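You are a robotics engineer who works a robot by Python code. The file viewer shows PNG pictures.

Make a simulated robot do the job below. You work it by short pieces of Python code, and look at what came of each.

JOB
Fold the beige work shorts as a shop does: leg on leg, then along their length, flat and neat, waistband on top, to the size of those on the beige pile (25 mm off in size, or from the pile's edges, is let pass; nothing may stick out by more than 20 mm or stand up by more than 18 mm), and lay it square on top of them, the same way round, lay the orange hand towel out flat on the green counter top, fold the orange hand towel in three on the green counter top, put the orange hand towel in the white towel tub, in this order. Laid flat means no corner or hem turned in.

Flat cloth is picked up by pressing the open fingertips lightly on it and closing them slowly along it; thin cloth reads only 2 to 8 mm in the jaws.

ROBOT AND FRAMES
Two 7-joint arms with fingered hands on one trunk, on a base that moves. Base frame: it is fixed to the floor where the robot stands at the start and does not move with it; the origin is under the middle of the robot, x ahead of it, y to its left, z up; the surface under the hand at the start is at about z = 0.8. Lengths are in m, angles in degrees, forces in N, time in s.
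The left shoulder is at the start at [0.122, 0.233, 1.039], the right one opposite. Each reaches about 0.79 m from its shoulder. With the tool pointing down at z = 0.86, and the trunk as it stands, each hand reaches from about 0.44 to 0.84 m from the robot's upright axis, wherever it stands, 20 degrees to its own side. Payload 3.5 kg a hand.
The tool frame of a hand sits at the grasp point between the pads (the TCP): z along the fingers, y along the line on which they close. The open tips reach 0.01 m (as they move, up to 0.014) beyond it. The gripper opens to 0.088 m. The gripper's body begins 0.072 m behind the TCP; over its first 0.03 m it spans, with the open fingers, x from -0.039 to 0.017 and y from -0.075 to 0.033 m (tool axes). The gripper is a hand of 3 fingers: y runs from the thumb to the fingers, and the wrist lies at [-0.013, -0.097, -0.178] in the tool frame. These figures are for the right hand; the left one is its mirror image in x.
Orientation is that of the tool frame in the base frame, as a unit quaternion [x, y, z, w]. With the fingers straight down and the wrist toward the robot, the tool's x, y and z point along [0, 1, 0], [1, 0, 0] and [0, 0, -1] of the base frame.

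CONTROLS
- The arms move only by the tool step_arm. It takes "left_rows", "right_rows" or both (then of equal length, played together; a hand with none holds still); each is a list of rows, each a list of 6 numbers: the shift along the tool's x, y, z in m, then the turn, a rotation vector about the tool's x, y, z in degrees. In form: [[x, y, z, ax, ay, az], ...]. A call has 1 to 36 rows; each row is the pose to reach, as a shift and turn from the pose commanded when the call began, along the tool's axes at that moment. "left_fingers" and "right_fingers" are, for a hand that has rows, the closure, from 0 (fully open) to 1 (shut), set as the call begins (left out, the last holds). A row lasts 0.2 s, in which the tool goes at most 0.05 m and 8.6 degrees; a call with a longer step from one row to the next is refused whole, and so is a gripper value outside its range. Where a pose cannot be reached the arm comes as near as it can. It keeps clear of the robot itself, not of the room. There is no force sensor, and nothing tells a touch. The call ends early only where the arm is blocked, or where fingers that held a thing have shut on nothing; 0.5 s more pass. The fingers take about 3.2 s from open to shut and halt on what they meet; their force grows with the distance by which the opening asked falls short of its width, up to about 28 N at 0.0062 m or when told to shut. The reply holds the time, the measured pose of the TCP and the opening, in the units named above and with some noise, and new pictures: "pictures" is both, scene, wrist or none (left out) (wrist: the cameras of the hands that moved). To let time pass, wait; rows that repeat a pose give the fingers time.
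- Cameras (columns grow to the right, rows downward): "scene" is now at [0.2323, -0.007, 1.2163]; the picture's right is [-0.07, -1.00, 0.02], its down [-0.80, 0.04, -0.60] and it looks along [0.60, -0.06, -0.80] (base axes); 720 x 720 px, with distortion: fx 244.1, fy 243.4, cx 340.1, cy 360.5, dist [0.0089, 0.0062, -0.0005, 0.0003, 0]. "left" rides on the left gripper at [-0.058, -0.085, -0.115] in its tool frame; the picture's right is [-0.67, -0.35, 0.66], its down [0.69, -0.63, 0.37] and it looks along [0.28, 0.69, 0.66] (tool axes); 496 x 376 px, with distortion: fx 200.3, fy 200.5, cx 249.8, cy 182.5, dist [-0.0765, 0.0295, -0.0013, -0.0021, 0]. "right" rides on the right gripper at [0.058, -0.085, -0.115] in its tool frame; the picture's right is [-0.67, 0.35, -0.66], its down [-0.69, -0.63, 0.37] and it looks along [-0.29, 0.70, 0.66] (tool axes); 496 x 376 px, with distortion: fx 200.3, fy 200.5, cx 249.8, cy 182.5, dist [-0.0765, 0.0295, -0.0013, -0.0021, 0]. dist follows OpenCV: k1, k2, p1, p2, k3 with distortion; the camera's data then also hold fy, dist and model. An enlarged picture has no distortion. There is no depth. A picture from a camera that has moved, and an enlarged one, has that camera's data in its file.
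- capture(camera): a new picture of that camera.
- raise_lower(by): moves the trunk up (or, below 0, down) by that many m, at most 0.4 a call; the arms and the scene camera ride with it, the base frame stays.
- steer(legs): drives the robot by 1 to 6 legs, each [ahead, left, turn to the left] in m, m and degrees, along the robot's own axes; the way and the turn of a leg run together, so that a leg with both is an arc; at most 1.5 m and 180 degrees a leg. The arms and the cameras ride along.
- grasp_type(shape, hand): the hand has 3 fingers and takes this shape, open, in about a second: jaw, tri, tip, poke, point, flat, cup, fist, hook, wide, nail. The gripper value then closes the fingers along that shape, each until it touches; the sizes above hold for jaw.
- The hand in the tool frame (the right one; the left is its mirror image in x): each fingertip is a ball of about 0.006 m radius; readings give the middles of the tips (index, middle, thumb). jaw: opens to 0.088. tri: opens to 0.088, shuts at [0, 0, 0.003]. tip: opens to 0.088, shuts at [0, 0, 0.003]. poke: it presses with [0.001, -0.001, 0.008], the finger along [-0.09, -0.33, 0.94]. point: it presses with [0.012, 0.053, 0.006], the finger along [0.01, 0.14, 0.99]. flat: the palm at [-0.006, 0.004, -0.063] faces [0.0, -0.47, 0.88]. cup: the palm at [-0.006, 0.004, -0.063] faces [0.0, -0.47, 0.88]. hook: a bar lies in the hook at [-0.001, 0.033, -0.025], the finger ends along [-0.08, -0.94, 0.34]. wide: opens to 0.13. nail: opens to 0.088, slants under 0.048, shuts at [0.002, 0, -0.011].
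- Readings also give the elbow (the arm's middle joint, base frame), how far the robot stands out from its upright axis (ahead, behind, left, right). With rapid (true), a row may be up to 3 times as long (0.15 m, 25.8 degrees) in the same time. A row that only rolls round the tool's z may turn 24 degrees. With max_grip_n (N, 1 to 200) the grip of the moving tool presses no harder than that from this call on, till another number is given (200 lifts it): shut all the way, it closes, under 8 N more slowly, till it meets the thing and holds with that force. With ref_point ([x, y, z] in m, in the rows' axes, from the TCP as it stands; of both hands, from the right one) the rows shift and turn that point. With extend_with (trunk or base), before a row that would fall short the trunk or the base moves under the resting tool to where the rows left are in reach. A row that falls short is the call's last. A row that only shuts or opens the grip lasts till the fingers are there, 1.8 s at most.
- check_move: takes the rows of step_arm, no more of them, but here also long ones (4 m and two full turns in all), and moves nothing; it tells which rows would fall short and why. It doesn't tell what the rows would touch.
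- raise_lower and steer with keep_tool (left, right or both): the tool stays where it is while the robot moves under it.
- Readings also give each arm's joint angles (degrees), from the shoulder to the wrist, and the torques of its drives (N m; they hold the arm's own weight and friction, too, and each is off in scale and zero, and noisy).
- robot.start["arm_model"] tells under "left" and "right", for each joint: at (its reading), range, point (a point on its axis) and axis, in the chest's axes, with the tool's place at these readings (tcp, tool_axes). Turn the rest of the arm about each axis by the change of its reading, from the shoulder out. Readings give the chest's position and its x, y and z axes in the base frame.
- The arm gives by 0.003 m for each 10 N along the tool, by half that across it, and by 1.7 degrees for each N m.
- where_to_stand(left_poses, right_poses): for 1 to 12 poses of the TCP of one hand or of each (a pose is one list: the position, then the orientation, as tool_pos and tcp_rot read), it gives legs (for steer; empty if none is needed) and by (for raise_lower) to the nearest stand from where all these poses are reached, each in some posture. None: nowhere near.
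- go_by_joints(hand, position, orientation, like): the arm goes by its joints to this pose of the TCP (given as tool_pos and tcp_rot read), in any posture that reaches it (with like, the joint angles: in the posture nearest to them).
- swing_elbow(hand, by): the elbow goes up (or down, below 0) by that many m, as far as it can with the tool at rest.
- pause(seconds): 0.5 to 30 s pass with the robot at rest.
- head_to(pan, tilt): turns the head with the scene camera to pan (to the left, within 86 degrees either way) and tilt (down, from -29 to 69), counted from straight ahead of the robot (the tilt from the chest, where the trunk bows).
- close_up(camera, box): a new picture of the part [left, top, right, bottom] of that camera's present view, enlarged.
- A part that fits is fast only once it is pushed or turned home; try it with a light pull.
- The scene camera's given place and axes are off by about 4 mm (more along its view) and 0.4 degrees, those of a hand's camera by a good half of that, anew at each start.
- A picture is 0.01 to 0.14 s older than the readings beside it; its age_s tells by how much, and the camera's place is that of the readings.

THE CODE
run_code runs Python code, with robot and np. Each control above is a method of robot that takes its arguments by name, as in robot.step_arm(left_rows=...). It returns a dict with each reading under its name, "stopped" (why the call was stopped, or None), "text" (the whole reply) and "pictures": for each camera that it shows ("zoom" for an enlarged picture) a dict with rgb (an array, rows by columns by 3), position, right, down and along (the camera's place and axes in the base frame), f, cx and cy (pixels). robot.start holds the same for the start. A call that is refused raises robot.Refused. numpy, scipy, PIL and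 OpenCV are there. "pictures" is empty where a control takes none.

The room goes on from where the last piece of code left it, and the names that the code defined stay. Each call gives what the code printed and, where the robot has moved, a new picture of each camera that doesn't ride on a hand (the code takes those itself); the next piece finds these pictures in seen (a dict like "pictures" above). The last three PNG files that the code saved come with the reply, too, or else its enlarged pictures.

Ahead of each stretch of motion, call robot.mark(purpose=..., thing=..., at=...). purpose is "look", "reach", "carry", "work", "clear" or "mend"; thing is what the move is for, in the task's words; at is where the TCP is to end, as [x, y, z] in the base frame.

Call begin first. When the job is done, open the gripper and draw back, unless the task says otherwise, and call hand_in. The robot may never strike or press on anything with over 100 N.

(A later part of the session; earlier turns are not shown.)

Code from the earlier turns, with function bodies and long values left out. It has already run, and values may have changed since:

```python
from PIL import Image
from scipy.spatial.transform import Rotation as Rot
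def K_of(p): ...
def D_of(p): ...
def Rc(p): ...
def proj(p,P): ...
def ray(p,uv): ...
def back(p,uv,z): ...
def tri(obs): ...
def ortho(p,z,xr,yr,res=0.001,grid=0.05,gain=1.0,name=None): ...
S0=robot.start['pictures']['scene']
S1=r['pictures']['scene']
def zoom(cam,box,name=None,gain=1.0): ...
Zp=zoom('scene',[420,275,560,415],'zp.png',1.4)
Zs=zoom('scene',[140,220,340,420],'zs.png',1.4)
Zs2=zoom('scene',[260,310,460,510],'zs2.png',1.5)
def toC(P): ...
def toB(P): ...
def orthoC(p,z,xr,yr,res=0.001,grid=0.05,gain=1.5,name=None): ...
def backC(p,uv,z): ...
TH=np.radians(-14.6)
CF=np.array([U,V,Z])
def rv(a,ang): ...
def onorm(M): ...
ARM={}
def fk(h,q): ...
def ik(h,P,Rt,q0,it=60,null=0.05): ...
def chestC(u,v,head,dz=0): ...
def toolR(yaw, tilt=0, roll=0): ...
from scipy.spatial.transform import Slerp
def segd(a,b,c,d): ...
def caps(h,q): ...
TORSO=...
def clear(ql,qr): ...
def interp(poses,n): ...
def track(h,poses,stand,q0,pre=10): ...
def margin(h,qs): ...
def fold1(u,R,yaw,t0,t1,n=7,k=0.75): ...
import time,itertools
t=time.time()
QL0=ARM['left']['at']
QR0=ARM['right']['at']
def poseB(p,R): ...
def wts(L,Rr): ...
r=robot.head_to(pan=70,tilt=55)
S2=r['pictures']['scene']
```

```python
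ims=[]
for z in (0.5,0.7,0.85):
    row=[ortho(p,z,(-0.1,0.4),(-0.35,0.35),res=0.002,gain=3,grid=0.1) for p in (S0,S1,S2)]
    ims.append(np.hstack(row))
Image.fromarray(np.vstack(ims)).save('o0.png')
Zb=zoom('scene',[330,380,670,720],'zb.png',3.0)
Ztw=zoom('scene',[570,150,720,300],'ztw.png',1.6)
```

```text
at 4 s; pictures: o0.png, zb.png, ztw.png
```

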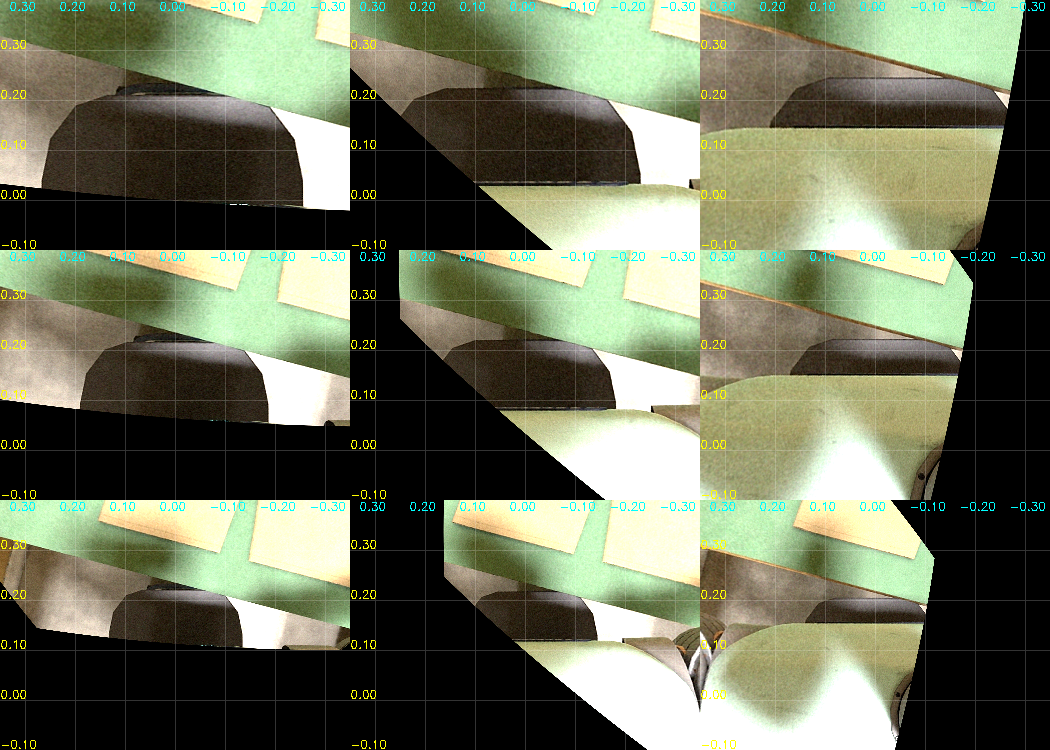

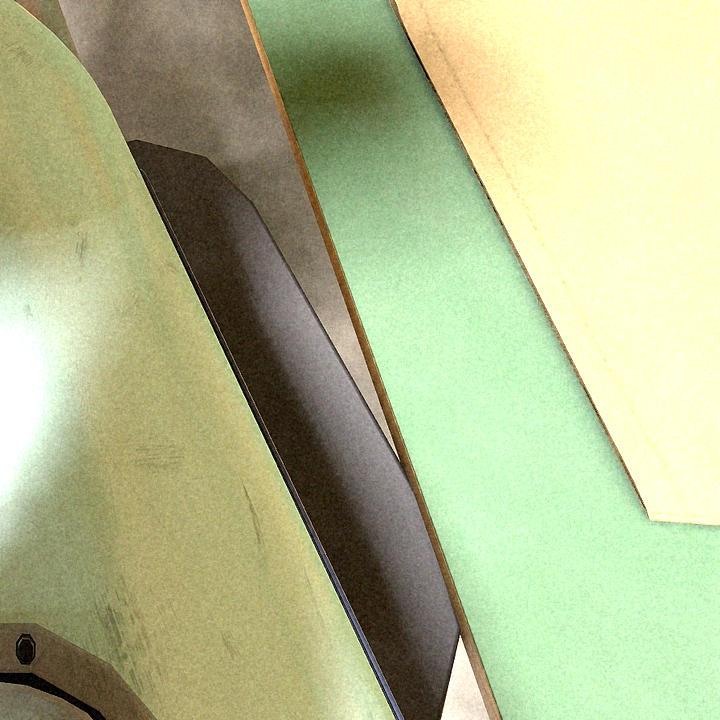

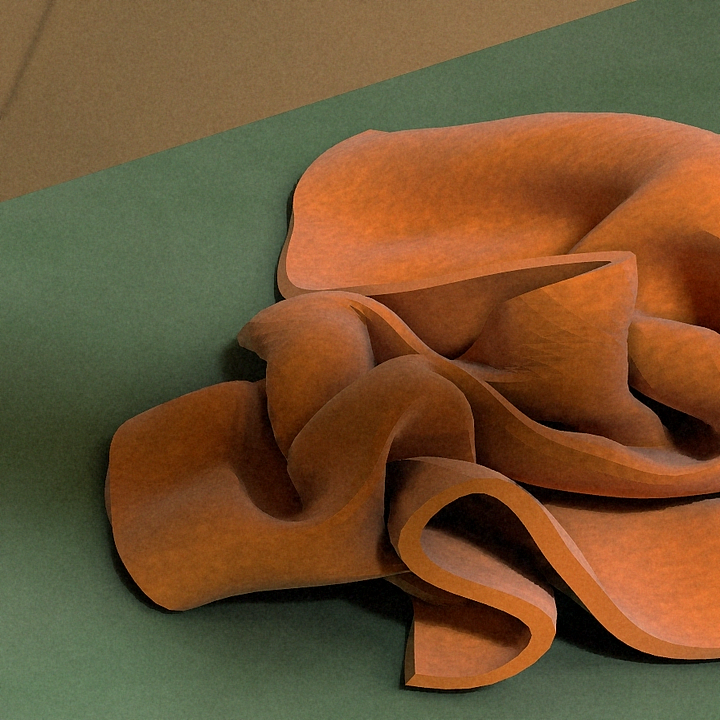

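```python
for d in (0.24,0.26,0.28,0.30,0.32):
    r=robot.check_move(left_rows=[[-0.06,d,0.22,0,0,0]]); print(round(0.545+d,3),r['text'].split('\n')[0])
for x in (0.78,0.8,0.82,0.84,0.86):
    r=robot.where_to_stand(left_poses=[[x,0.1,0.806,0.7071,0.7071,0,0]],right_poses=[[x,-0.1,0.806,0.7071,0.7071,0,0]]); print(x,r['text'].replace('\n',' '))
# finger data
print(robot.start['text'][-600:])
```

```text
0.785 every row is in reach
0.805 left hand would fall short: row 1 (row 1: the arm is stretched; short by 0.013 m and 0.0 degrees; the last pose is in reach with the trunk moved by -0.05 m; with extend_with the robot looks for a place from which the rows are in reach)
0.825 left hand would fall short: row 1 (row 1: the arm is stretched; short by 0.036 m and 0.0 degrees; the last pose is in reach with the trunk moved by -0.05 m; with extend_with the robot looks for a place from which the rows are in reach)
0.845 left hand would fall short: row 1 (row 1: the arm is stretched; short by 0.058 m and 0.0 degrees; the last pose is in reach with the trunk moved by -0.1 m; with extend_with the robot looks for a place from which the rows are in reach)
0.865 left hand would fall short: row 1 (row 1: the arm is stretched; short by 0.081 m and 0.0 degrees; no clear posture reaches the last pose from here; it does with the base 0.2 m ahead and 0.0 to the left; with extend_with the robot looks for a place from which the rows are in reach)
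0.78 legs: [[0.15, 0.0, 0.0]] by: 0.0
0.8 legs: [[0.15, 0.0, 0.0]] by: 0.0
0.82 legs: [[0.15, 0.0, 0.0]] by: 0.0
0.84 legs: [[0.225, 0.225, 0.0], [0.0, 0.0, -15.0]] by: 0.0
0.86 legs: [[0.225, 0.225, 0.0], [0.0, 0.0, -15.0]] by: 0.0
 -0.002]
right_width: 0.0876
right_shape: jaw
right_fingertips: [[0.0048, 0.0498, 0.0023], [-0.0091, 0.0501, 0.0028], [-0.0011, -0.0496, 0.0009]]
right_joint angles: [96.2, 101.2, -34.1, 116.7, -119.8, 114.0, -172.3]
right_joint torques: [8.6, 3.6, 3.55, -1.87, -0.18, -0.41, 0.01]
right_elbow: [0.198, -0.51, 1.133]
trunk travel left (down, up): [-0.119, 0.335]
robot x, y, heading: [-0.0006, 0.0017, 0.0]
stands out: [0.61, 0.24, 0.49, 0.58]
chest position: [0.062, -0.0006, 1.0316]
chest axes: [[0.9556, 0.0002, -0.2948], [0.0, 1.0, 0.0006], [0.2948, -0.0005, 0.9556]]
head pan, tilt: [-4.2, 36.1]
at 4 s; pictures: scene
```

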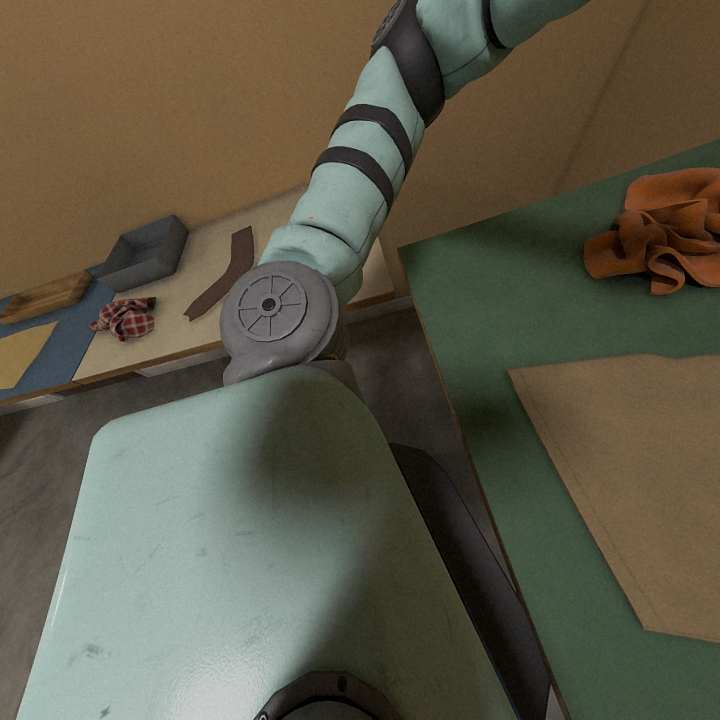

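```python
KNEE=np.array([(0.218,0.11),(0.205,0.137),(0.155,0.177),(0.08,0.188),(0.218,-0.11),(0.205,-0.137),(0.155,-0.177),(0.08,-0.188)])
def umax(head):
    a=np.radians(head); return 0.23-np.max(KNEE[:,0]*np.cos(a)-KNEE[:,1]*np.sin(a))
def reachd(h,q):
    return np.degrees(q[3])
print([(hd,round(umax(hd),3)) for hd in (0,-10,-20,-30,-40,-50)])
print('x axis',toolR(-90,0,20).T)
for head in (0,-15,-30,-45):
  for v0 in (-0.25,-0.15,-0.05,0.05):
    st=(umax(head),v0,head,0); s=''
    for yaw,roll in((-90,0),(-90,20),(-70,15)):
        qs,er=track('left',[(np.array([0.775,-0.26,0.806]),toolR(yaw,0,roll))],st,QL0)
        s+=f' | L{yaw},{roll}: {er.max():.3f} el{reachd("left",qs[0]):.0f} m{margin("left",qs).min():.0f}'
    for yaw in(-90,90,60):
        qs,er=track('right',[(np.array([0.345,-0.37,0.806]),toolR(yaw,0,0))],st,QR0,pre=20)
        s+=f' | R{yaw}: {er.max():.3f} el{reachd("left",qs[0]):.0f} m{margin("right",qs).min():.0f}'
    print(head,v0,s)
```

```text
[(0, np.float64(0.012)), (-10, np.float64(-0.004)), (-20, np.float64(-0.012)), (-30, np.float64(-0.016)), (-40, np.float64(-0.015)), (-50, np.float64(-0.007))]
x axis [[ 0.9397  0.      0.342 ]
 [ 0.     -1.      0.    ]
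 [ 0.342   0.     -0.9397]]
0 -0.25  | L-90,0: 0.068 el23 m21 | L-90,20: 0.021 el25 m23 | L-70,15: 0.008 el7 m5 | R-90: 0.000 el132 m12 | R90: 0.046 el141 m2 | R60: 0.024 el142 m2
0 -0.15  | L-90,0: 0.092 el18 m16 | L-90,20: 0.046 el18 m16 | L-70,15: 0.039 el14 m12 | R-90: 0.015 el142 m2 | R90: 0.000 el138 m2 | R60: 0.032 el142 m2
0 -0.05  | L-90,0: 0.128 el12 m10 | L-90,20: 0.088 el13 m11 | L-70,15: 0.088 el26 m23 | R-90: 0.037 el142 m2 | R90: 0.000 el129 m5 | R60: 0.078 el142 m2
0 0.05  | L-90,0: 0.193 el31 m12 | L-90,20: 0.145 el14 m12 | L-70,15: 0.143 el16 m14 | R-90: 0.007 el142 m2 | R90: 0.000 el113 m8 | R60: 0.000 el123 m10
-15 -0.25  | L-90,0: 0.030 el12 m10 | L-90,20: 0.000 el43 m41 | L-70,15: 0.000 el51 m49 | R-90: 0.000 el114 m30 | R90: 0.000 el126 m7 | R60: 0.000 el138 m5
-15 -0.15  | L-90,0: 0.057 el29 m18 | L-90,20: 0.003 el11 m9 | L-70,15: 0.000 el26 m24 | R-90: 0.000 el127 m17 | R90: 0.060 el138 m2 | R60: 0.000 el137 m3
-15 -0.05  | L-90,0: 0.086 el19 m17 | L-90,20: 0.054 el37 m35 | L-70,15: 0.036 el14 m12 | R-90: 0.000 el133 m11 | R90: 0.138 el133 m2 | R60: 0.045 el136 m2
-15 0.05  | L-90,0: 0.131 el17 m15 | L-90,20: 0.093 el18 m16 | L-70,15: 0.090 el15 m13 | R-90: 0.000 el132 m7 | R90: 0.000 el97 m2 | R60: 0.000 el109 m3
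-30 -0.25  | L-90,0: 0.000 el28 m26 | L-90,20: 0.000 el65 m57 | L-70,15: 0.000 el71 m67 | R-90: 0.000 el97 m28 | R90: 0.000 el108 m13 | R60: 0.000 el121 m6
-30 -0.15  | L-90,0: 0.010 el18 m16 | L-90,20: 0.000 el57 m55 | L-70,15: 0.000 el62 m60 | R-90: 0.000 el109 m34 | R90: 0.000 el108 m9 | R60: 0.000 el120 m2
-30 -0.05  | L-90,0: 0.037 el13 m11 | L-90,20: 0.000 el34 m32 | L-70,15: 0.000 el39 m37 | R-90: 0.000 el115 m26 | R90: 0.000 el101 m4 | R60: 0.000 el113 m2
-30 0.05  | L-90,0: 0.078 el18 m16 | L-90,20: 0.035 el16 m14 | L-70,15: 0.032 el15 m13 | R-90: 0.000 el115 m18 | R90: 0.000 el88 m2 | R60: 0.090 el125 m2
-45 -0.25  | L-90,0: 0.000 el53 m29 | L-90,20: 0.000 el78 m35 | L-70,15: 0.000 el84 m48 | R-90: 0.000 el82 m13 | R90: 0.000 el91 m17 | R60: 0.026 el108 m3
-45 -0.15  | L-90,0: 0.000 el50 m41 | L-90,20: 0.000 el76 m56 | L-70,15: 0.000 el80 m64 | R-90: 0.000 el94 m29 | R90: 0.000 el90 m13 | R60: 0.000 el104 m9
-45 -0.05  | L-90,0: 0.000 el32 m30 | L-90,20: 0.000 el65 m63 | L-70,15: 0.000 el69 m67 | R-90: 0.000 el99 m30 | R90: 0.000 el82 m10 | R60: 0.000 el97 m11
-45 0.05  | L-90,0: 0.030 el27 m17 | L-90,20: 0.000 el43 m41 | L-70,15: 0.000 el46 m44 | R-90: 0.000 el98 m24 | R90: 0.000 el67 m9 | R60: 0.000 el83 m8
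at 4 s; pictures: none, as the robot has not moved
```

```python
st0=(-0.02,-0.12,-35,0)
ql,_=track('left',[(np.array([0.775,-0.26,0.806]),toolR(-90,0,10))],st0,QL0)
qr,_=track('right',[(np.array([0.345,-0.37,0.806]),toolR(-90,0,0))],st0,QR0,pre=20)
qr2,_=track('right',[(np.array([0.345,-0.37,0.806]),toolR(90,0,0))],st0,QR0,pre=20)
print(np.degrees(ql),np.degrees(qr),np.degrees(qr2))
for head in (-15,-25,-35,-45):
  for v0 in (0.15,0.25,0.35,0.45):
    st=(umax(head),v0,head,0); s=''
    for yaw,t,roll in((-90,-15,20),(-75,-15,25)):
        qs,er=track('left',[(np.array([0.775,0.125,0.815]),toolR(yaw,t,roll))],st,ql[0])
        s+=f' | L{yaw}: {er.max():.3f} el{reachd("left",qs[0]):.0f} m{margin("left",qs).min():.0f}'
    for yaw,t,roll,q0 in((-90,0,0,qr[0]),(-90,0,-20,qr[0]),(90,0,0,qr2[0]),(90,30,0,qr2[0])):
        q2,er=track('right',[(np.array([0.345,0.235,0.815]),toolR(yaw,t,roll))],st,q0,pre=20)
        c=clear(qs[0],q2[0])
        s+=f' | R{yaw},{t},{roll}: {er.max():.3f} el{reachd("left",q2[0]):.0f} m{margin("right",q2).min():.0f} c{c[0]:.2f},{c[1]:.2f}'
    print(head,v0,s)
```

```text
[[ 76.4378  49.0572 -27.2517  43.0587 105.9222 -82.7377 -37.1505]] [[ 123.9862   21.1316 -100.0572  105.2963 -131.3782  118.675   -58.1402]] [[ 139.4389   31.2492 -136.9799   99.4145 -153.353   -46.5633 -103.895 ]]
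-15 0.15  | L-90: 0.000 el44 m42 | L-75: 0.000 el66 m62 | R-90,0,0: 0.000 el67 m7 c-0.06,0.02 | R-90,0,-20: 0.000 el49 m2 c-0.04,0.02 | R90,0,0: 0.000 el107 m19 c0.06,0.04 | R90,30,0: 0.000 el87 m2 c0.02,-0.08
-15 0.25  | L-90: 0.000 el21 m19 | L-75: 0.000 el52 m50 | R-90,0,0: 0.000 el94 m26 c-0.02,0.07 | R-90,0,-20: 0.000 el81 m24 c-0.02,0.08 | R90,0,0: 0.000 el120 m20 c0.11,0.10 | R90,30,0: 0.000 el106 m2 c0.07,-0.06
-15 0.35  | L-90: 0.033 el16 m14 | L-75: 0.005 el11 m9 | R-90,0,0: 0.000 el113 m31 c-0.02,0.09 | R-90,0,-20: 0.000 el100 m40 c-0.05,0.12 | R90,0,0: 0.000 el126 m8 c0.10,0.15 | R90,30,0: 0.000 el119 m2 c0.05,-0.02
-15 0.45  | L-90: 0.092 el32 m26 | L-75: 0.062 el15 m13 | R-90,0,0: 0.000 el126 m18 c0.03,0.11 | R-90,0,-20: 0.000 el113 m31 c0.00,0.16 | R90,0,0: 0.019 el124 m2 c0.13,0.17 | R90,30,0: 0.070 el131 m2 c0.07,0.02
-25 0.15  | L-90: 0.000 el60 m56 | L-75: 0.000 el77 m67 | R-90,0,0: 0.032 el63 m3 c-0.04,-0.01 | R-90,0,-20: 0.050 el48 m2 c0.00,0.02 | R90,0,0: 0.000 el94 m14 c0.06,-0.01 | R90,30,0: 0.001 el74 m2 c0.01,-0.08
-25 0.25  | L-90: 0.000 el51 m49 | L-75: 0.000 el69 m66 | R-90,0,0: 0.000 el82 m15 c-0.02,0.04 | R-90,0,-20: 0.000 el65 m11 c-0.01,0.04 | R90,0,0: 0.000 el108 m20 c0.11,0.06 | R90,30,0: 0.000 el94 m2 c0.07,-0.07
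-25 0.35  | L-90: 0.000 el21 m19 | L-75: 0.000 el50 m48 | R-90,0,0: 0.000 el102 m32 c0.02,0.07 | R-90,0,-20: 0.000 el87 m29 c0.01,0.09 | R90,0,0: 0.000 el114 m12 c0.15,0.11 | R90,30,0: 0.000 el107 m2 c0.11,-0.05
-25 0.45  | L-90: 0.052 el31 m20 | L-75: 0.025 el26 m24 | R-90,0,0: 0.000 el115 m29 c0.05,0.11 | R-90,0,-20: 0.000 el100 m37 c0.02,0.14 | R90,0,0: 0.000 el114 m2 c0.16,0.17 | R90,30,0: 0.018 el115 m2 c0.11,0.02
-35 0.15  | L-90: 0.000 el69 m51 | L-75: 0.000 el85 m59 | R-90,0,0: 0.124 el62 m5 c-0.00,0.00 | R-90,0,-20: 0.140 el50 m4 c0.05,0.02 | R90,0,0: 0.000 el82 m12 c0.04,-0.04 | R90,30,0: 0.029 el69 m2 c0.01,-0.08
-35 0.25  | L-90: 0.000 el65 m61 | L-75: 0.000 el80 m64 | R-90,0,0: 0.000 el70 m5 c-0.04,-0.00 | R-90,0,-20: 0.015 el56 m3 c-0.01,0.03 | R90,0,0: 0.000 el96 m17 c0.10,0.01 | R90,30,0: 0.001 el82 m2 c0.05,-0.08
-35 0.35  | L-90: 0.000 el52 m50 | L-75: 0.000 el67 m65 | R-90,0,0: 0.000 el91 m22 c0.02,0.05 | R-90,0,-20: 0.000 el73 m16 c0.02,0.05 | R90,0,0: 0.000 el102 m16 c0.15,0.07 | R90,30,0: 0.000 el96 m2 c0.11,-0.07
-35 0.45  | L-90: 0.006 el10 m8 | L-75: 0.000 el41 m39 | R-90,0,0: 0.000 el103 m35 c0.06,0.09 | R-90,0,-20: 0.000 el86 m31 c0.03,0.10 | R90,0,0: 0.000 el102 m8 c0.16,0.12 | R90,30,0: 0.000 el102 m2 c0.13,-0.03
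-45 0.15  | L-90: 0.000 el76 m44 | L-75: 0.000 el91 m53 | R-90,0,0: 0.092 el73 m2 c-0.07,-0.09 | R-90,0,-20: 0.117 el67 m2 c-0.04,-0.09 | R90,0,0: 0.000 el72 m4 c0.03,-0.06 | R90,30,0: 0.075 el66 m2 c-0.02,-0.08
-45 0.25  | L-90: 0.000 el76 m56 | L-75: 0.000 el89 m55 | R-90,0,0: 0.046 el69 m3 c-0.03,-0.05 | R-90,0,-20: 0.066 el59 m3 c0.01,0.02 | R90,0,0: 0.000 el85 m15 c0.08,-0.02 | R90,30,0: 0.007 el70 m2 c0.03,-0.08
-45 0.35  | L-90: 0.000 el68 m66 | L-75: 0.000 el81 m63 | R-90,0,0: 0.000 el81 m12 c-0.00,0.02 | R-90,0,-20: 0.000 el60 m4 c0.01,0.01 | R90,0,0: 0.000 el91 m20 c0.14,0.03 | R90,30,0: 0.000 el85 m2 c0.09,-0.08
-45 0.45  | L-90: 0.000 el49 m47 | L-75: 0.000 el63 m61 | R-90,0,0: 0.000 el94 m27 c0.06,0.07 | R-90,0,-20: 0.000 el74 m19 c0.05,0.06 | R90,0,0: 0.000 el90 m13 c0.19,0.09 | R90,30,0: 0.000 el91 m5 c0.15,-0.05
at 4 s; pictures: none, as the robot has not moved
```

```python
ST={}; CMD={}; TIPS=[]
def upd(r,reset=False):
    global LAST
    LAST=r
    for h in('left','right'):
        ST[h]=(toC(r[h+'_tool_pos']),CF@Rot.from_quat(r[h+'_tcp_rot']).as_matrix())
        ST['q'+h]=np.radians(r[h+'_joint angles'])
        TIPS.append((h,r[h+'_shape'],r[h+'_width'],r[h+'_fingertips']))
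        if reset: CMD[h]=(ST[h][0].copy(),ST[h][1].copy())
    x,y,hd=r['robot x, y, heading']; b=toC([x,y,0]); ST['base']=(b[0],b[1],hd-np.degrees(TH))
    ST['chest']=(toC(r['chest position']),CF@onorm(np.array(r['chest axes']).T))
    return r
def ypr(R):
    yaw=np.degrees(np.arctan2(R[1,1],R[0,1])); tilt=-np.degrees(np.arcsin(np.clip(R[2,1],-1,1)))
    M=toolR(yaw,tilt).T@R; return round(yaw,1),round(tilt,1),round(np.degrees(np.arctan2(M[0,2],M[2,2])),1)
def show(r=None):
    r=r or LAST
    print('t',r['clock'],'stopped',r['stopped'],'base',np.round(ST['base'],3),'trunk',r['trunk travel left (down, up)'])
    for h in('left','right'):
        print(' ',h,ST[h][0].round(4),[float(x) for x in ypr(ST[h][1])],'w',r[h+'_width'],'err',((ST[h][0]-CMD[h][0])*1000).round(1),'q',r[h+'_joint angles'],'tq',r[h+'_joint torques'])
    extra=[l for l in r['text'].split('\n') if not any(l.startswith(k) for k in r.keys())]
    if extra: print('  TEXT:',extra)
def leg_to(u,v,head,frm=None):
    u0,v0,h0=frm or ST['base']; dh=head-h0; a=np.radians(h0+dh/2); s=np.sinc(np.radians(dh/2)/np.pi)
    d=np.array([u-u0,v-v0])
    return [float((d[0]*np.cos(a)+d[1]*np.sin(a))/s),float((-d[0]*np.sin(a)+d[1]*np.cos(a))/s),float(dh)]
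def drive(*stands,**kw):
    legs=[];frm=None
    for s in stands: legs.append(leg_to(*s,frm=frm)); frm=s
    r=robot.steer(legs=legs,**kw); upd(r,True); show(); return r
def mark(purpose,thing,at): robot.mark(purpose=purpose,thing=thing,at=[float(x) for x in toB(at).round(3)])
mark('reach','beige work shorts',[0.345,-0.35,0.806])
upd(robot.head_to(pan=-28,tilt=42),True)
r=drive((-0.03,-0.37,26))
S3=r['pictures']['scene']
print(r['text'])
orthoC(S3,0.803,(0.15,1.0),(-0.95,0.35),res=0.00125,name='o0.png');
```

```text
t 8.8 stopped None base [-0.029 -0.37  25.9  ] trunk [-0.119, 0.335]
  left [0.3941 0.0057 1.0259] [25.8, 0.2, 0.0] w 0.0878 err [0. 0. 0.] q [104.9, 67.7, -51.8, 113.8, 115.1, -118.0, 107.2] tq [11.16, 3.14, 5.09, -1.28, -0.2, -0.04, 0.04]
  right [ 0.5242 -0.4528  1.1018] [25.7, 0.3, 0.2] w 0.0878 err [0. 0. 0.] q [96.2, 101.1, -34.1, 116.7, -119.8, 114.1, -172.4] tq [9.24, 3.19, 3.61, -1.94, -0.21, -0.31, -0.04]
clock: 8.8
left_tool_pos: [0.3828, -0.0938, 1.0259]
left_tcp_rot: [0.635, 0.773, -0.001, -0.001]
left_width: 0.0878
left_shape: jaw
left_fingertips: [[-0.0052, 0.0496, 0.0019], [0.0094, 0.0499, 0.0029], [0.0003, -0.0504, 0.0017]]
left_joint angles: [104.9, 67.7, -51.8, 113.8, 115.1, -118.0, 107.2]
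left_joint torques: [11.16, 3.14, 5.09, -1.28, -0.2, -0.04, 0.04]
left_elbow: [0.139, 0.129, 1.108]
right_tool_pos: [0.3931, -0.5703, 1.1018]
right_tcp_rot: [0.635, 0.772, -0.001, -0.003]
right_width: 0.0878
right_shape: jaw
right_fingertips: [[0.0048, 0.0498, 0.0023], [-0.0091, 0.0501, 0.0028], [-0.0011, -0.0496, 0.0009]]
right_joint angles: [96.2, 101.1, -34.1, 116.7, -119.8, 114.1, -172.4]
right_joint torques: [9.24, 3.19, 3.61, -1.94, -0.21, -0.31, -0.04]
right_elbow: [0.17, -0.813, 1.133]
trunk travel left (down, up): [-0.119, 0.335]
robot x, y, heading: [-0.1209, -0.3509, 11.3]
stands out: [0.61, 0.24, 0.49, 0.58]
chest position: [-0.0613, -0.3392, 1.0316]
chest axes: [[0.9376, 0.1842, -0.2949], [-0.1926, 0.9813, 0.0004], [0.2895, 0.0564, 0.9555]]
head pan, tilt: [-28.0, 42.1]
at 9 s; pictures: scene, o0.png
```

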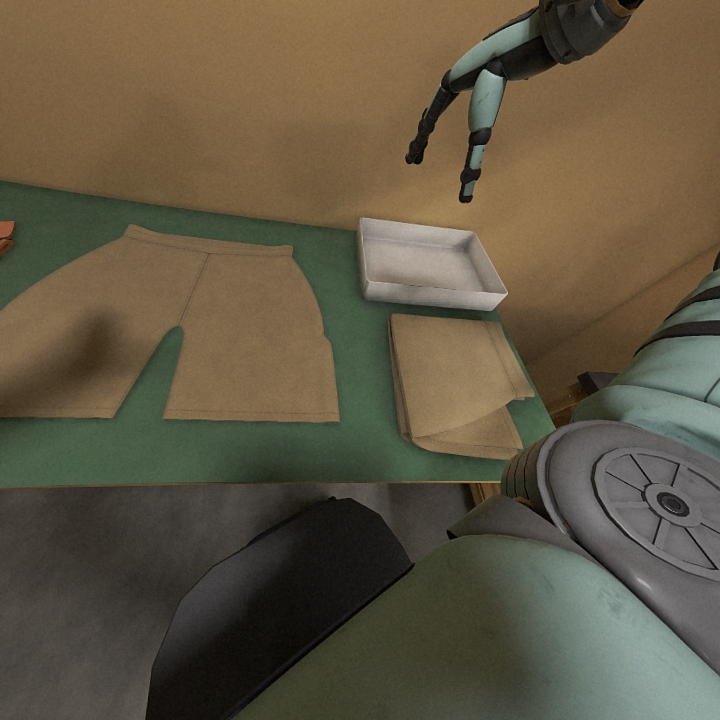

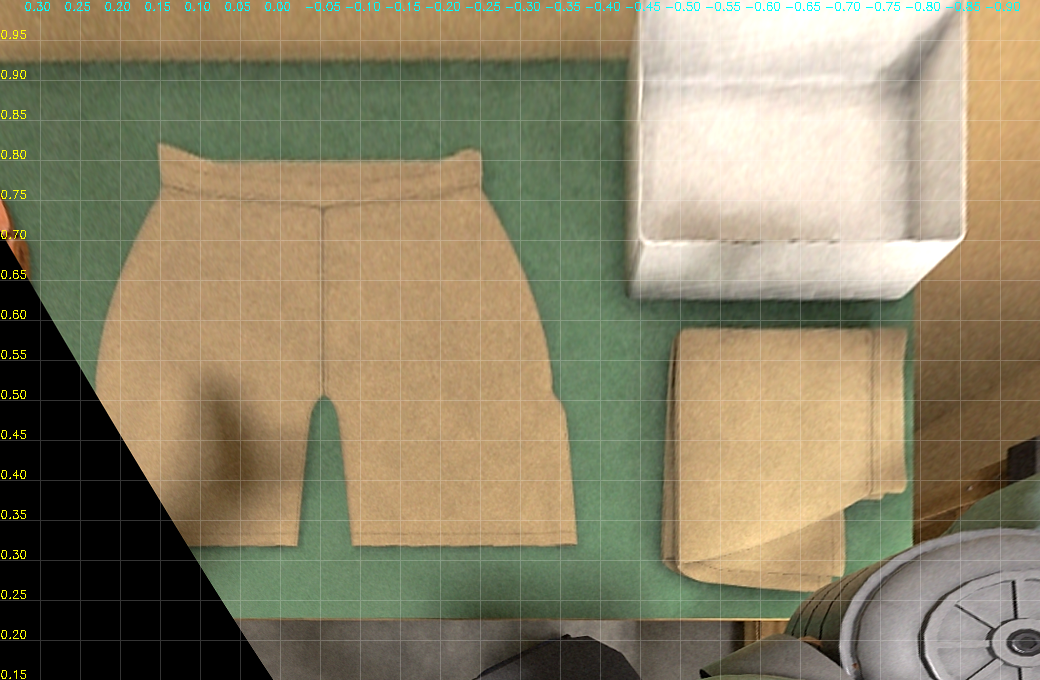

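```python
Zp3=zoom('scene',[380,300,550,470],'zp3.png',1.6)
Zleg=zoom('scene',[420,440,560,580],'zleg.png',2.5)
Zs3=zoom('scene',[150,220,370,440],'zs3.png',1.6)
```

```text
at 9 s; pictures: zp3.png, zleg.png, zs3.png
```

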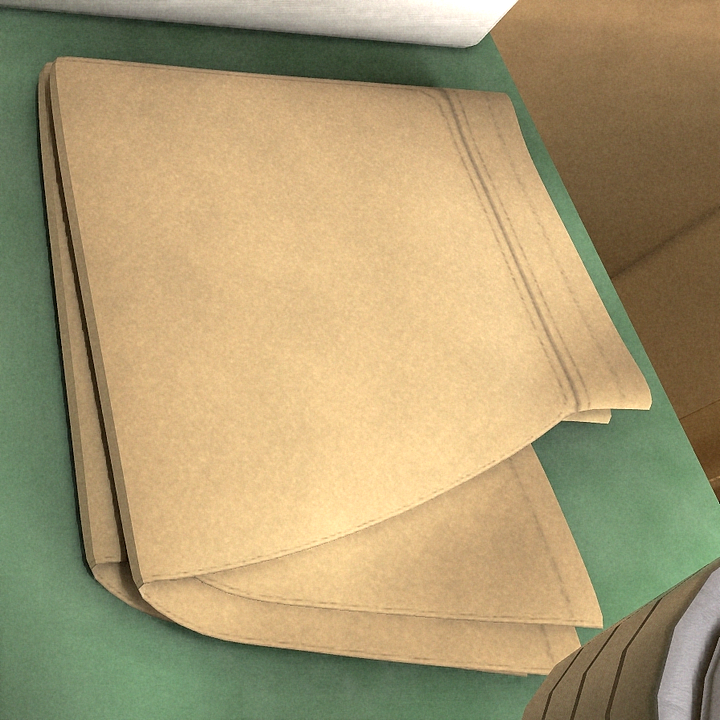

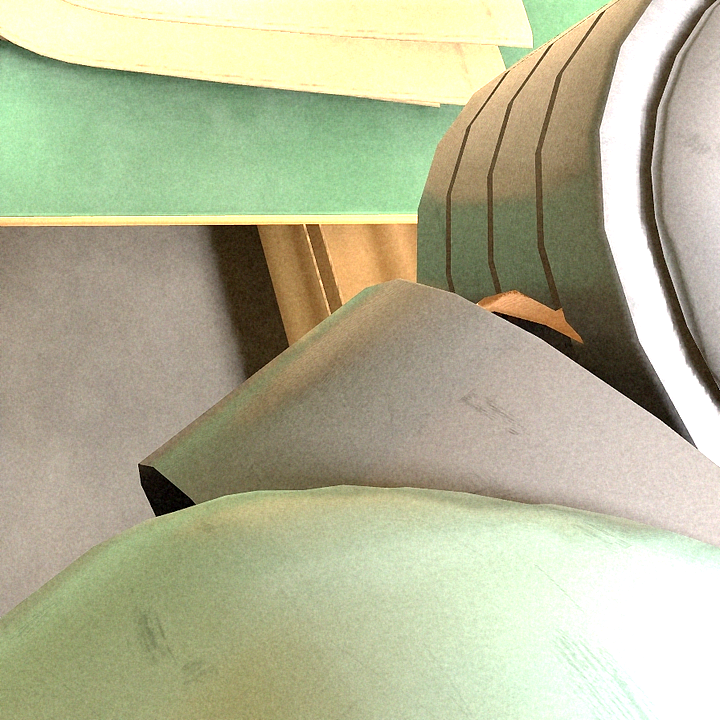

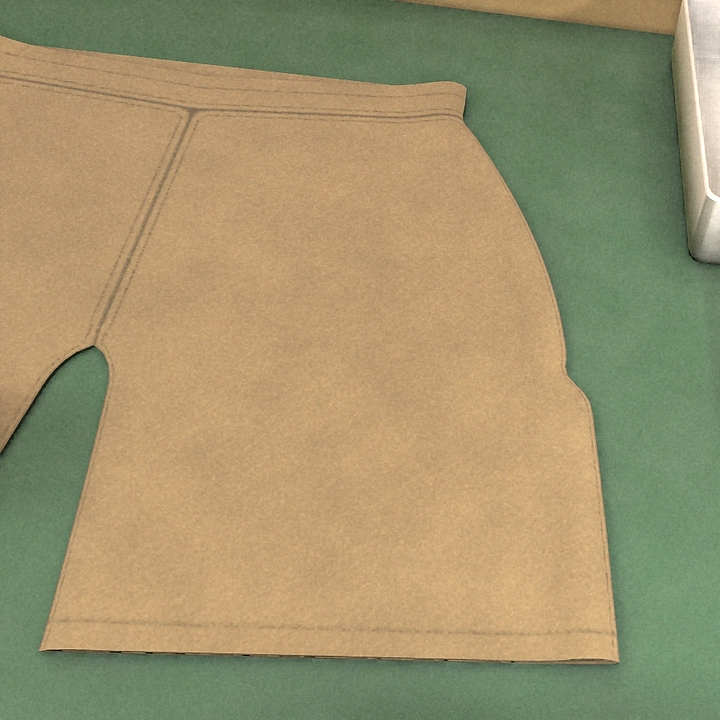

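```python
def triC(obs):
    X,e=tri(obs); return toC(X).round(4),[x.tolist() for x in e]
print('pile far-left',triC([(Zp,(84,155)),(Zp3,(59,57))]))
print('pile far-right',triC([(Zp,(418,99)),(Zp3,(509,93))]))
print('pile band far',triC([(Zp,(376,108)),(Zp3,(443,90))]))
print('pile band near',triC([(Zp,(626,357)),(Zp3,(577,411))]))
print('pile near-left',triC([(Zp,(445,611)),(Zp3,(146,582))]))
print('lower near-left',triC([(Zp,(379,608)),(Zp3,(95,564))]))
print('seam top',triC([(Zs,(407,244)),(Zs3,(192,111))]))
print('crotch',triC([(Zs,(485,508)),(Zs2,(57,185)),(Zs3,(94,346))]))
print('hem in',triC([(Zs2,(226,488)),(Zs3,(40,650))]))
print('hem out',triC([(Zs2,(685,325)),(Zs3,(619,661))]))
print('band R',triC([(Zs,(662,195)),(Zs3,(463,118))]))
print('band top R',triC([(Zs,(647,163)),(Zs3,(465,86))]))
print('notch',triC([(Zs2,(481,93)),(Zs3,(567,375))]))
for z in(0.825,0.83,0.835):
    print(z,backC(Zp3,[(59,57),(509,93),(651,408),(577,411),(146,582),(602,627),(533,448)],z)[:,:2].round(3).tolist())
print(backC(Zp3,[(45,65),(92,570),(527,674),(610,422)],0.81).round(3))
```

```text
pile far-left (array([ 0.5588, -0.4907,  0.8332]), [[-0.0, 0.9], [0.2, -0.9]])
pile far-right (array([ 0.5641, -0.7553,  0.8294]), [[-0.1, 0.7], [0.3, -0.7]])
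pile band far (array([ 0.5591, -0.7109,  0.8327]), [[-0.1, 1.1], [0.4, -1.1]])
pile band near (array([ 0.3683, -0.7071,  0.8323]), [[0.4, 2.4], [0.3, -2.7]])
pile near-left (array([ 0.2875, -0.4884,  0.8288]), [[-0.6, -1.6], [-0.1, 1.8]])
lower near-left (array([ 0.2994, -0.475 ,  0.8147]), [[0.4, 1.2], [0.1, -1.3]])
seam top (array([ 0.7291, -0.0571,  0.8087]), [[-0.0, -0.2], [-0.0, 0.2]])
crotch (array([ 0.5057, -0.0562,  0.8034]), [[0.2, 0.4], [-0.1, 0.5], [0.1, -0.9]])
hem in (array([ 0.3181, -0.0898,  0.8026]), [[0.1, 0.5], [0.2, -0.5]])
hem out (array([ 0.3174, -0.3708,  0.8091]), [[0.0, 0.1], [0.0, -0.1]])
band R (array([ 0.7598, -0.2539,  0.807 ]), [[0.0, 0.5], [0.0, -0.5]])
band top R (array([ 0.7938, -0.2528,  0.8125]), [[0.0, 0.2], [0.0, -0.2]])
notch (array([ 0.5081, -0.3413,  0.8048]), [[0.1, 1.2], [0.2, -1.2]])
0.825 [[0.566, -0.494], [0.568, -0.76], [0.374, -0.754], [0.37, -0.714], [0.289, -0.49], [0.274, -0.682], [0.351, -0.683]]
0.83 [[0.561, -0.492], [0.563, -0.754], [0.371, -0.748], [0.368, -0.709], [0.288, -0.488], [0.273, -0.677], [0.349, -0.679]]
0.835 [[0.556, -0.49], [0.558, -0.748], [0.369, -0.742], [0.366, -0.703], [0.286, -0.486], [0.272, -0.672], [0.347, -0.674]]
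[[ 0.574 -0.492  0.81 ]
 [ 0.298 -0.475  0.81 ]
 [ 0.259 -0.653  0.81 ]
 [ 0.373 -0.745  0.81 ]]
at 9 s; pictures: none, as the robot has not moved
```

```python
from scipy.interpolate import PchipInterpolator, CubicSpline
def P(u,v,z,yaw,tilt=0,roll=0): return (np.array([u,v,z],float),toolR(yaw,tilt,roll))
def rows_of(h,poses,frm=None):
    p0,R0_=frm or CMD[h]
    return [[float(x) for x in np.r_[R0_.T@(p-p0),np.degrees(Rot.from_matrix(R0_.T@R).as_rotvec())]] for p,R in poses]
def curve(start,wps,knots=None):
    # smooth curve through waypoints, s in 0..1
    pts=[start]+list(wps); n=len(pts)
    k=np.linspace(0,1,n) if knots is None else np.array(knots,float)
    X=np.array([p for p,R in pts])
    f=PchipInterpolator(k,X) if n>2 else (lambda s:X[0]+(X[1]-X[0])*s)
    sl=Slerp(k,Rot.from_matrix([R for p,R in pts]))
    return lambda s:(np.array(f(s)),sl(min(max(s,0),1)).as_matrix())
def plan(L=None,Rr=None,v=0.2,w=38,knots=None,ease=0.2,nmin=1,frm=None):
    cs={}
    frm=frm or CMD
    if L: cs['left']=curve(frm['left'],L,knots)
    if Rr: cs['right']=curve(frm['right'],Rr,knots)
    S=np.linspace(0,1,201); T=np.zeros(200)
    for h,c in cs.items():
        ps=[c(s) for s in S]
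        d=np.array([max(np.linalg.norm(b[0]-a[0])/v,np.degrees(Rot.from_matrix(a[1].T@b[1]).magnitude())/w) for a,b in zip(ps[:-1],ps[1:])])
        T=np.maximum(T,d)
    T=np.r_[0,np.cumsum(T+1e-6)]
    n=max(nmin,int(np.ceil(T[-1]/(1-ease)/0.2)))
    t=np.arange(1,n+1)/n; e=max(ease,1e-6)
    g=np.where(t<e,t*t/(2*e),np.where(t>1-e,1-e-(1-t)**2/(2*e),t-e/2))/(1-e)
    ss=np.interp(g*T[-1],T,S)
    return {h:[c(s) for s in ss] for h,c in cs.items()}
def chk(pl):
    n=len(next(iter(pl.values()))); idx=np.unique(np.linspace(0,n-1,min(n,36)).round().astype(int))
    r=robot.check_move(**{h+'_rows':rows_of(h,[ps[i] for i in idx]) for h,ps in pl.items()})
    print(n,'rows:',[l for l in r['text'].split('\n') if 'fingertips at' not in l])
def run(pl,lf=None,rf=None,pics=None,quiet=False,**kw):
    n=len(next(iter(pl.values()))); i=0
    while i<n:
        j=min(n,i+36); a={h+'_rows':rows_of(h,ps[i:j]) for h,ps in pl.items()}
        if lf is not None and 'left' in pl: a['left_fingers']=float(lf)
        if rf is not None and 'right' in pl: a['right_fingers']=float(rf)
        if pics and j==n: a['pictures']=pics
        r=robot.step_arm(**a,**kw); upd(r)
        for h,ps in pl.items(): CMD[h]=ps[j-1]
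        if r['stopped']:
            show(); print('STOPPED',r['text'][-400:])
            for h in pl: CMD[h]=(ST[h][0].copy(),ST[h][1].copy())
            return r
        i=j
    if not quiet: show()
    return r
def sim(pl,stand=None,q=None,verbose=True):
    if stand is None: cp,cR=ST['chest']; cp=cp+cR@np.array([0.004,0,-0.002])
    else: cp,cR=chestC(*stand)
    q=q or {h:ST['q'+h] for h in('left','right')}; q=dict(q); out={h:[] for h in pl}; er={h:[] for h in pl}; cl=[]
    n=len(next(iter(pl.values())))
    for i in range(n):
        for h in pl:
            p,R=pl[h][i]; q[h],e,a=ik(h,cR.T@(p-cp),cR.T@R,q[h],it=15); out[h].append(q[h]); er[h].append(e+a*0.002)
        cl.append(clear(q['left'],q['right']))
    if verbose:
        for h in pl: print('  ',h,'err %.3f'%max(er[h]),'margin',margin(h,np.array(out[h])).round(0),'end',np.degrees(q[h]).round(0))
        print('   clear',np.min(cl,0).round(3),'end',np.round(cl[-1],3))
    return q
pl=plan(L=[P(0.37,-0.17,0.95,-35),P(0.345,-0.357,0.85,-90)],Rr=[P(0.66,-0.36,0.98,60,0,-8),P(0.775,-0.243,0.85,88,0,-20)])
q=sim(pl); chk(pl)
pl2=plan(L=[P(0.37,-0.17,0.95,-35),P(0.345,-0.357,0.85,-90),P(0.345,-0.357,0.808,-90),P(0.345,-0.21,1.0,-90)],Rr=[P(0.66,-0.36,0.98,60,0,-8),P(0.775,-0.243,0.85,88,0,-20),P(0.775,-0.243,0.808,88,0,-20),P(0.775,-0.20,0.9,88,0,-20)])
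q=sim(pl2); chk(pl2)
```

```text
left err 0.000 margin [65. 39. 91. 21. 49. 47. 66.] end [ 87.  16. -56. 104. 111. -89.  10.]
   right err 0.349 margin [ 2. 43.  2. 27.  2. 57.  2.] end [ 118.   40. -144.   40. -156.  -47.  -77.]
   clear [0.095 0.108] end [0.095 0.134]
20 rows: ['right hand would fall short: row 6, 7, 8, 9, 10, 11, 12, 13, 14, 15, 16, 17, 18, 19, 20 (row 6: joint 1, 7 at its end (1 is at the shoulder); short by 0.024 m and 4.0 degrees; another posture of the arm reaches the last pose; with extend_with the robot looks for a place from which the rows are in reach)']
   left err 0.000 margin [65. 38. 89. 21. 18. 47. 66.] end [  99.   41.  -44.  105.  146. -101.    6.]
   right err 0.234 margin [ 2. 43.  2. 19.  5. 56.  2.] end [ 117.   32. -144.   21. -156.  -61.  -63.]
   clear [0.098 0.099] end [0.141 0.145]
28 rows: ['right hand would fall short: row 6, 7, 8, 9, 10, 11, 12, 13, 14, 15, 16, 17, 18, 19, 20, 21, 22, 23, 24, 25, 26, 27, 28 (row 6: joint 1, 7 at its end (1 is at the shoulder); short by 0.009 m and 2.0 degrees; another posture of the arm reaches the last pose; with extend_with the robot looks for a place from which the rows are in reach)']
at 9 s; pictures: scene
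```

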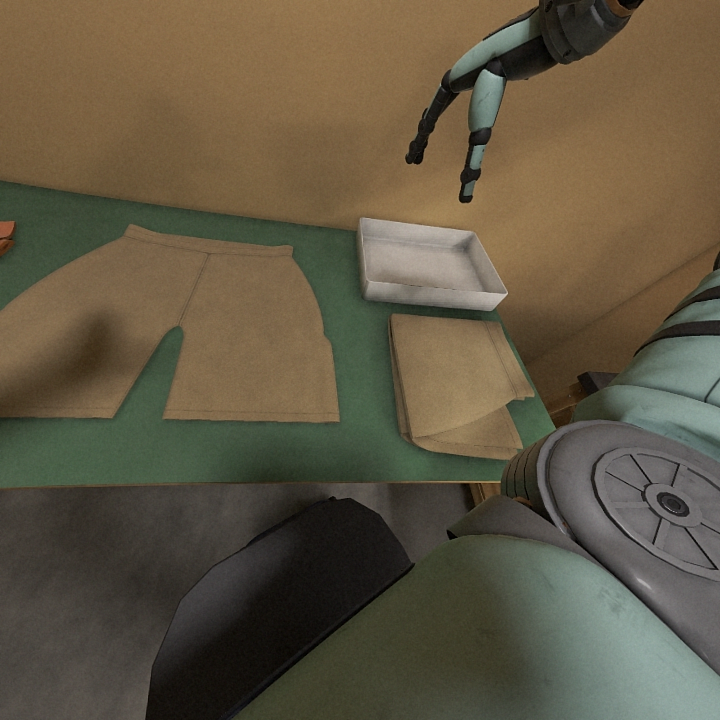

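```python
rng=np.random.default_rng(0)
def sols(h,pose,stand=None,n=60):
    cp,cR=ST['chest'] if stand is None else chestC(*stand)
    m=ARM[h]['rng']; out=[]
    for i in range(n):
        q0=m[:,0]+(m[:,1]-m[:,0])*rng.uniform(0.1,0.9,7)
        q,e,a=ik(h,cR.T@(pose[0]-cp),cR.T@pose[1],q0,it=120,null=0.15)
        if e<0.002 and a<1:
            if all(np.abs(q-o).max()>0.5 for o in out): out.append(q)
    out.sort(key=lambda q:-margin(h,q[None]).min())
    for q in out[:8]:
        el=cp+cR@fk(h,q)[2][3]
        print('  ',np.degrees(q).round(0),'m',margin(h,q[None]).min().round(0),'elbow',el.round(2))
    return out
print('waist pick'); A=sols('right',P(0.775,-0.243,0.85,88,0,-20))
print('fold 2 pick'); B=sols('right',P(0.76,-0.04,0.81,15),stand=(0.0,0.04,0,0))
print('fold 2 put'); B=sols('right',P(0.28,-0.04,0.83,15),stand=(-0.25,0.04,0,0))
print('left mirror'); B=sols('left',P(0.28,0.12,0.83,-15),stand=(-0.25,0.04,0,0))
print('pile put'); B=sols('right',P(0.54,-0.49,0.85,90),stand=(-0.05,-0.8,50,0))
```

```text
waist pick
   [104.  46. -93.  38. -62.  54.  98.] m 36.0 elbow [ 0.48 -0.49  1.05]
   [  91.   42.  -49.   37. -109.   69.   99.] m 35.0 elbow [ 0.48 -0.49  1.  ]
   [ 93.  43. -57.  37. 115. -66. -45.] m 35.0 elbow [ 0.48 -0.49  1.01]
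   [ 86.  22.  20.  37.  55. -92. -47.] m 35.0 elbow [ 0.46 -0.43  0.96]
   [ 86.  32. -12.  37.  81. -83. -42.] m 35.0 elbow [ 0.47 -0.47  0.97]
   [110.  11. 113.  37. 100.  83.  53.] m 34.0 elbow [ 0.44 -0.37  1.04]
   [ 96.  11.  69.  37.  11. -94. -63.] m 34.0 elbow [ 0.44 -0.38  0.99]
   [ 99.  10.  77.  37. 128.  93.  59.] m 33.0 elbow [ 0.44 -0.38  1.  ]
fold 2 pick
   [103.  33. -85.  49.  95. -55.  45.] m 47.0 elbow [ 0.43 -0.22  1.03]
   [ 86.  22. -32.  48.  61. -79.  39.] m 45.0 elbow [ 0.41 -0.2   0.95]
   [ 114.   31. -115.   49.  118.  -40.   39.] m 32.0 elbow [ 0.43 -0.2   1.07]
   [ 82.   8.   2.  48.  35. -87.  27.] m 31.0 elbow [ 0.4  -0.15  0.92]
   [ 92. -10.  54.  48.  -8. -82.   3.] m 13.0 elbow [ 0.39 -0.07  0.94]
   [117. -11. 122.  48. -62. -57. -23.] m 12.0 elbow [ 0.39 -0.04  1.03]
   [114. -13. 114.  49.  93.  60. 127.] m 10.0 elbow [ 0.39 -0.04  1.02]
   [ 108.   33.  -99.   49. -100.   48. -162.] m 10.0 elbow [ 0.43 -0.22  1.05]
fold 2 put
   [  57.   27.  -25.  120.   77. -135.   88.] m 24.0 elbow [ 0.09 -0.27  0.83]
   [  77.   51.  -53.  121.   79. -104.   97.] m 23.0 elbow [ 0.12 -0.35  0.95]
   [ 134.   54. -122.  121.   69.  -52.  113.] m 23.0 elbow [ 0.12 -0.29  1.18]
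   [ 116.   59. -101.  122. -144.   68. -111.] m 20.0 elbow [ 0.13 -0.34  1.12]
   [  91.   58.  -70.  122. -155.   90. -133.] m 9.0 elbow [ 0.13 -0.36  1.02]
   [ 49. -15.   2. 120. 108. 145. 114.] m 8.0 elbow [ 0.01 -0.09  0.78]
   [  49.  -20.    5.  120.   37. -142.   41.] m 3.0 elbow [ 0.01 -0.07  0.79]
left mirror
   [ 132.   55. -120.  121.   69.  -54.  113.] m 23.0 elbow [0.12 0.38 1.18]
   [ 90.  58. -69. 122.  78. -91. 100.] m 22.0 elbow [0.13 0.44 1.02]
   [ 100.   60.  -81.  122. -150.   82. -125.] m 14.0 elbow [0.13 0.43 1.06]
   [ 49. -10.  -1. 120. 111. 147. 117.] m 13.0 elbow [0.02 0.19 0.78]
   [  49.  -19.    4.  120.   39. -143.   43.] m 4.0 elbow [0.01 0.15 0.79]
pile put
   [ 61.  62. -24.  95. 101. -87.  20.] m 49.0 elbow [ 0.5  -0.86  0.94]
   [ 96.  80. -83.  96. 114. -49.   8.] m 48.0 elbow [ 0.51 -0.87  1.08]
   [ 120.   78. -116.   96.  126.  -34.   -3.] m 31.0 elbow [ 0.5  -0.85  1.13]
   [  58.   24.   16.   95.   91. -136.   25.] m 28.0 elbow [ 0.41 -0.75  0.83]
   [  56.   50.  -10.   95. -145.  102.  139.] m 19.0 elbow [ 0.48 -0.83  0.89]
   [ 123.   -8.  120.   96.  -25. -109.  -70.] m 15.0 elbow [ 0.27 -0.56  1.07]
   [  72.   73.  -46.   95. -111.   69.  158.] m 14.0 elbow [ 0.51 -0.87  1.  ]
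   [  87.  -11.   69.   96.   39. -151.  -14.] m 12.0 elbow [ 0.29 -0.59  0.91]
at 9 s; pictures: none, as the robot has not moved
```

```python
cp,cR=ST['chest']
for tgt in (P(0.66,-0.33,0.98,70,0,-10),P(0.70,-0.29,0.95,80,0,-15),P(0.74,-0.26,0.92,88,0,-20)):
    q1,e,a=ik('right',cR.T@(tgt[0]-cp),cR.T@tgt[1],np.radians([85,45,-35,60,100,-80,-35]),it=100)
    print(np.degrees(q1).round(0),e)
    pts=[];cl=[]
    for s in np.linspace(0,1,21):
        q=ST['qright']*(1-s)+q1*s
        c=caps('right',q); pts.append(cp+cR@c[4][1]); cl.append(clear(ST['qleft'],q))
    pts=np.array(pts); print(pts[::2].round(2).tolist(), np.min(cl,0))
```

```text
[ 83.  69. -36.  88. 111. -92.  16.] 7.156444178374202e-06
[[0.52, -0.45, 1.1], [0.49, -0.38, 1.12], [0.46, -0.32, 1.17], [0.45, -0.29, 1.24], [0.49, -0.28, 1.32], [0.56, -0.3, 1.36], [0.66, -0.32, 1.34], [0.73, -0.34, 1.26], [0.75, -0.34, 1.15], [0.72, -0.33, 1.05], [0.66, -0.33, 0.98]] [0.1995 0.1758]
[ 85.  58. -36.  75. 106. -89.  -3.] 3.6658617501895807e-06
[[0.52, -0.45, 1.1], [0.5, -0.38, 1.12], [0.47, -0.32, 1.17], [0.47, -0.28, 1.25], [0.51, -0.28, 1.32], [0.59, -0.3, 1.36], [0.69, -0.32, 1.34], [0.77, -0.32, 1.25], [0.8, -0.32, 1.14], [0.77, -0.3, 1.03], [0.7, -0.29, 0.95]] [0.2034 0.1758]
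[ 87.  49. -35.  59. 102. -84. -24.] 2.4563698745081635e-06
[[0.52, -0.45, 1.1], [0.5, -0.38, 1.12], [0.48, -0.31, 1.18], [0.49, -0.28, 1.26], [0.54, -0.28, 1.33], [0.62, -0.3, 1.37], [0.73, -0.32, 1.34], [0.81, -0.32, 1.25], [0.84, -0.31, 1.13], [0.81, -0.29, 1.01], [0.74, -0.26, 0.92]] [0.2124 0.1758]
at 9 s; pictures: none, as the robot has not moved
```

```python
def gbj(h,pose,like=None):
    b=[float(x) for x in poseB(*pose)]
    kw={} if like is None else {'like':[float(x) for x in like]}
    r=robot.go_by_joints(hand=h,position=b[:3],orientation=b[3:],**kw); upd(r)
    CMD[h]=(ST[h][0].copy(),ST[h][1].copy()); show(); return r
mark('reach','beige work shorts',[0.775,-0.243,0.806])
try:
    gbj('right',P(0.69,-0.30,0.96,78,0,-14),like=[85,58,-36,75,106,-89,3])
    pl=plan(L=[P(0.37,-0.17,0.95,-35),P(0.345,-0.357,0.85,-90)],Rr=[P(0.74,-0.27,0.91,84,0,-18),P(0.775,-0.243,0.85,88,0,-20)])
    q=sim(pl); chk(pl)
    pl2=plan(L=[P(0.37,-0.17,0.95,-35),P(0.345,-0.357,0.85,-90),P(0.345,-0.357,0.808,-90),P(0.345,-0.21,1.0,-90)],Rr=[P(0.74,-0.27,0.91,84,0,-18),P(0.775,-0.243,0.85,88,0,-20),P(0.775,-0.243,0.808,88,0,-20),P(0.775,-0.20,0.9,88,0,-20)])
    q=sim(pl2); chk(pl2)
except robot.Refused as e: print('refused',e)
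```

```text
t 14.3 stopped None base [-0.028 -0.37  25.9  ] trunk [-0.119, 0.335]
  left [0.3937 0.0058 1.026 ] [25.8, 0.2, 0.0] w 0.0878 err [-0.3  0.1  0.1] q [104.8, 67.8, -51.8, 114.0, 115.0, -117.9, 107.3] tq [11.12, 3.1, 4.91, -1.56, -0.2, -0.07, 0.01]
  right [ 0.6902 -0.2998  0.9602] [78.1, 0.0, -13.9] w 0.0878 err [0. 0. 0.] q [84.2, 61.4, -35.5, 79.5, 108.0, -90.2, 2.3] tq [18.72, 5.9, 4.4, 1.29, 0.03, 0.37, 0.03]
   left err 0.000 margin [65. 39. 91. 21. 49. 47. 66.] end [ 87.  16. -56. 104. 110. -89.  10.]
   right err 0.000 margin [ 83.  62. 111.  38.  56.  74. 132.] end [ 87.  39. -31.  40.  96. -76. -40.]
   clear [0.068 0.108] end [0.068 0.134]
20 rows: ['every row is in reach']
   left err 0.000 margin [65. 38. 88. 21. 18. 47. 66.] end [  99.   41.  -44.  105.  146. -101.    5.]
   right err 0.000 margin [ 70.  54. 111.  20.  56.  74. 128.] end [100.  31. -30.  22.  93. -78. -44.]
   clear [0.069 0.099] end [0.155 0.145]
28 rows: ['every row is in reach']
at 14 s; pictures: scene
```

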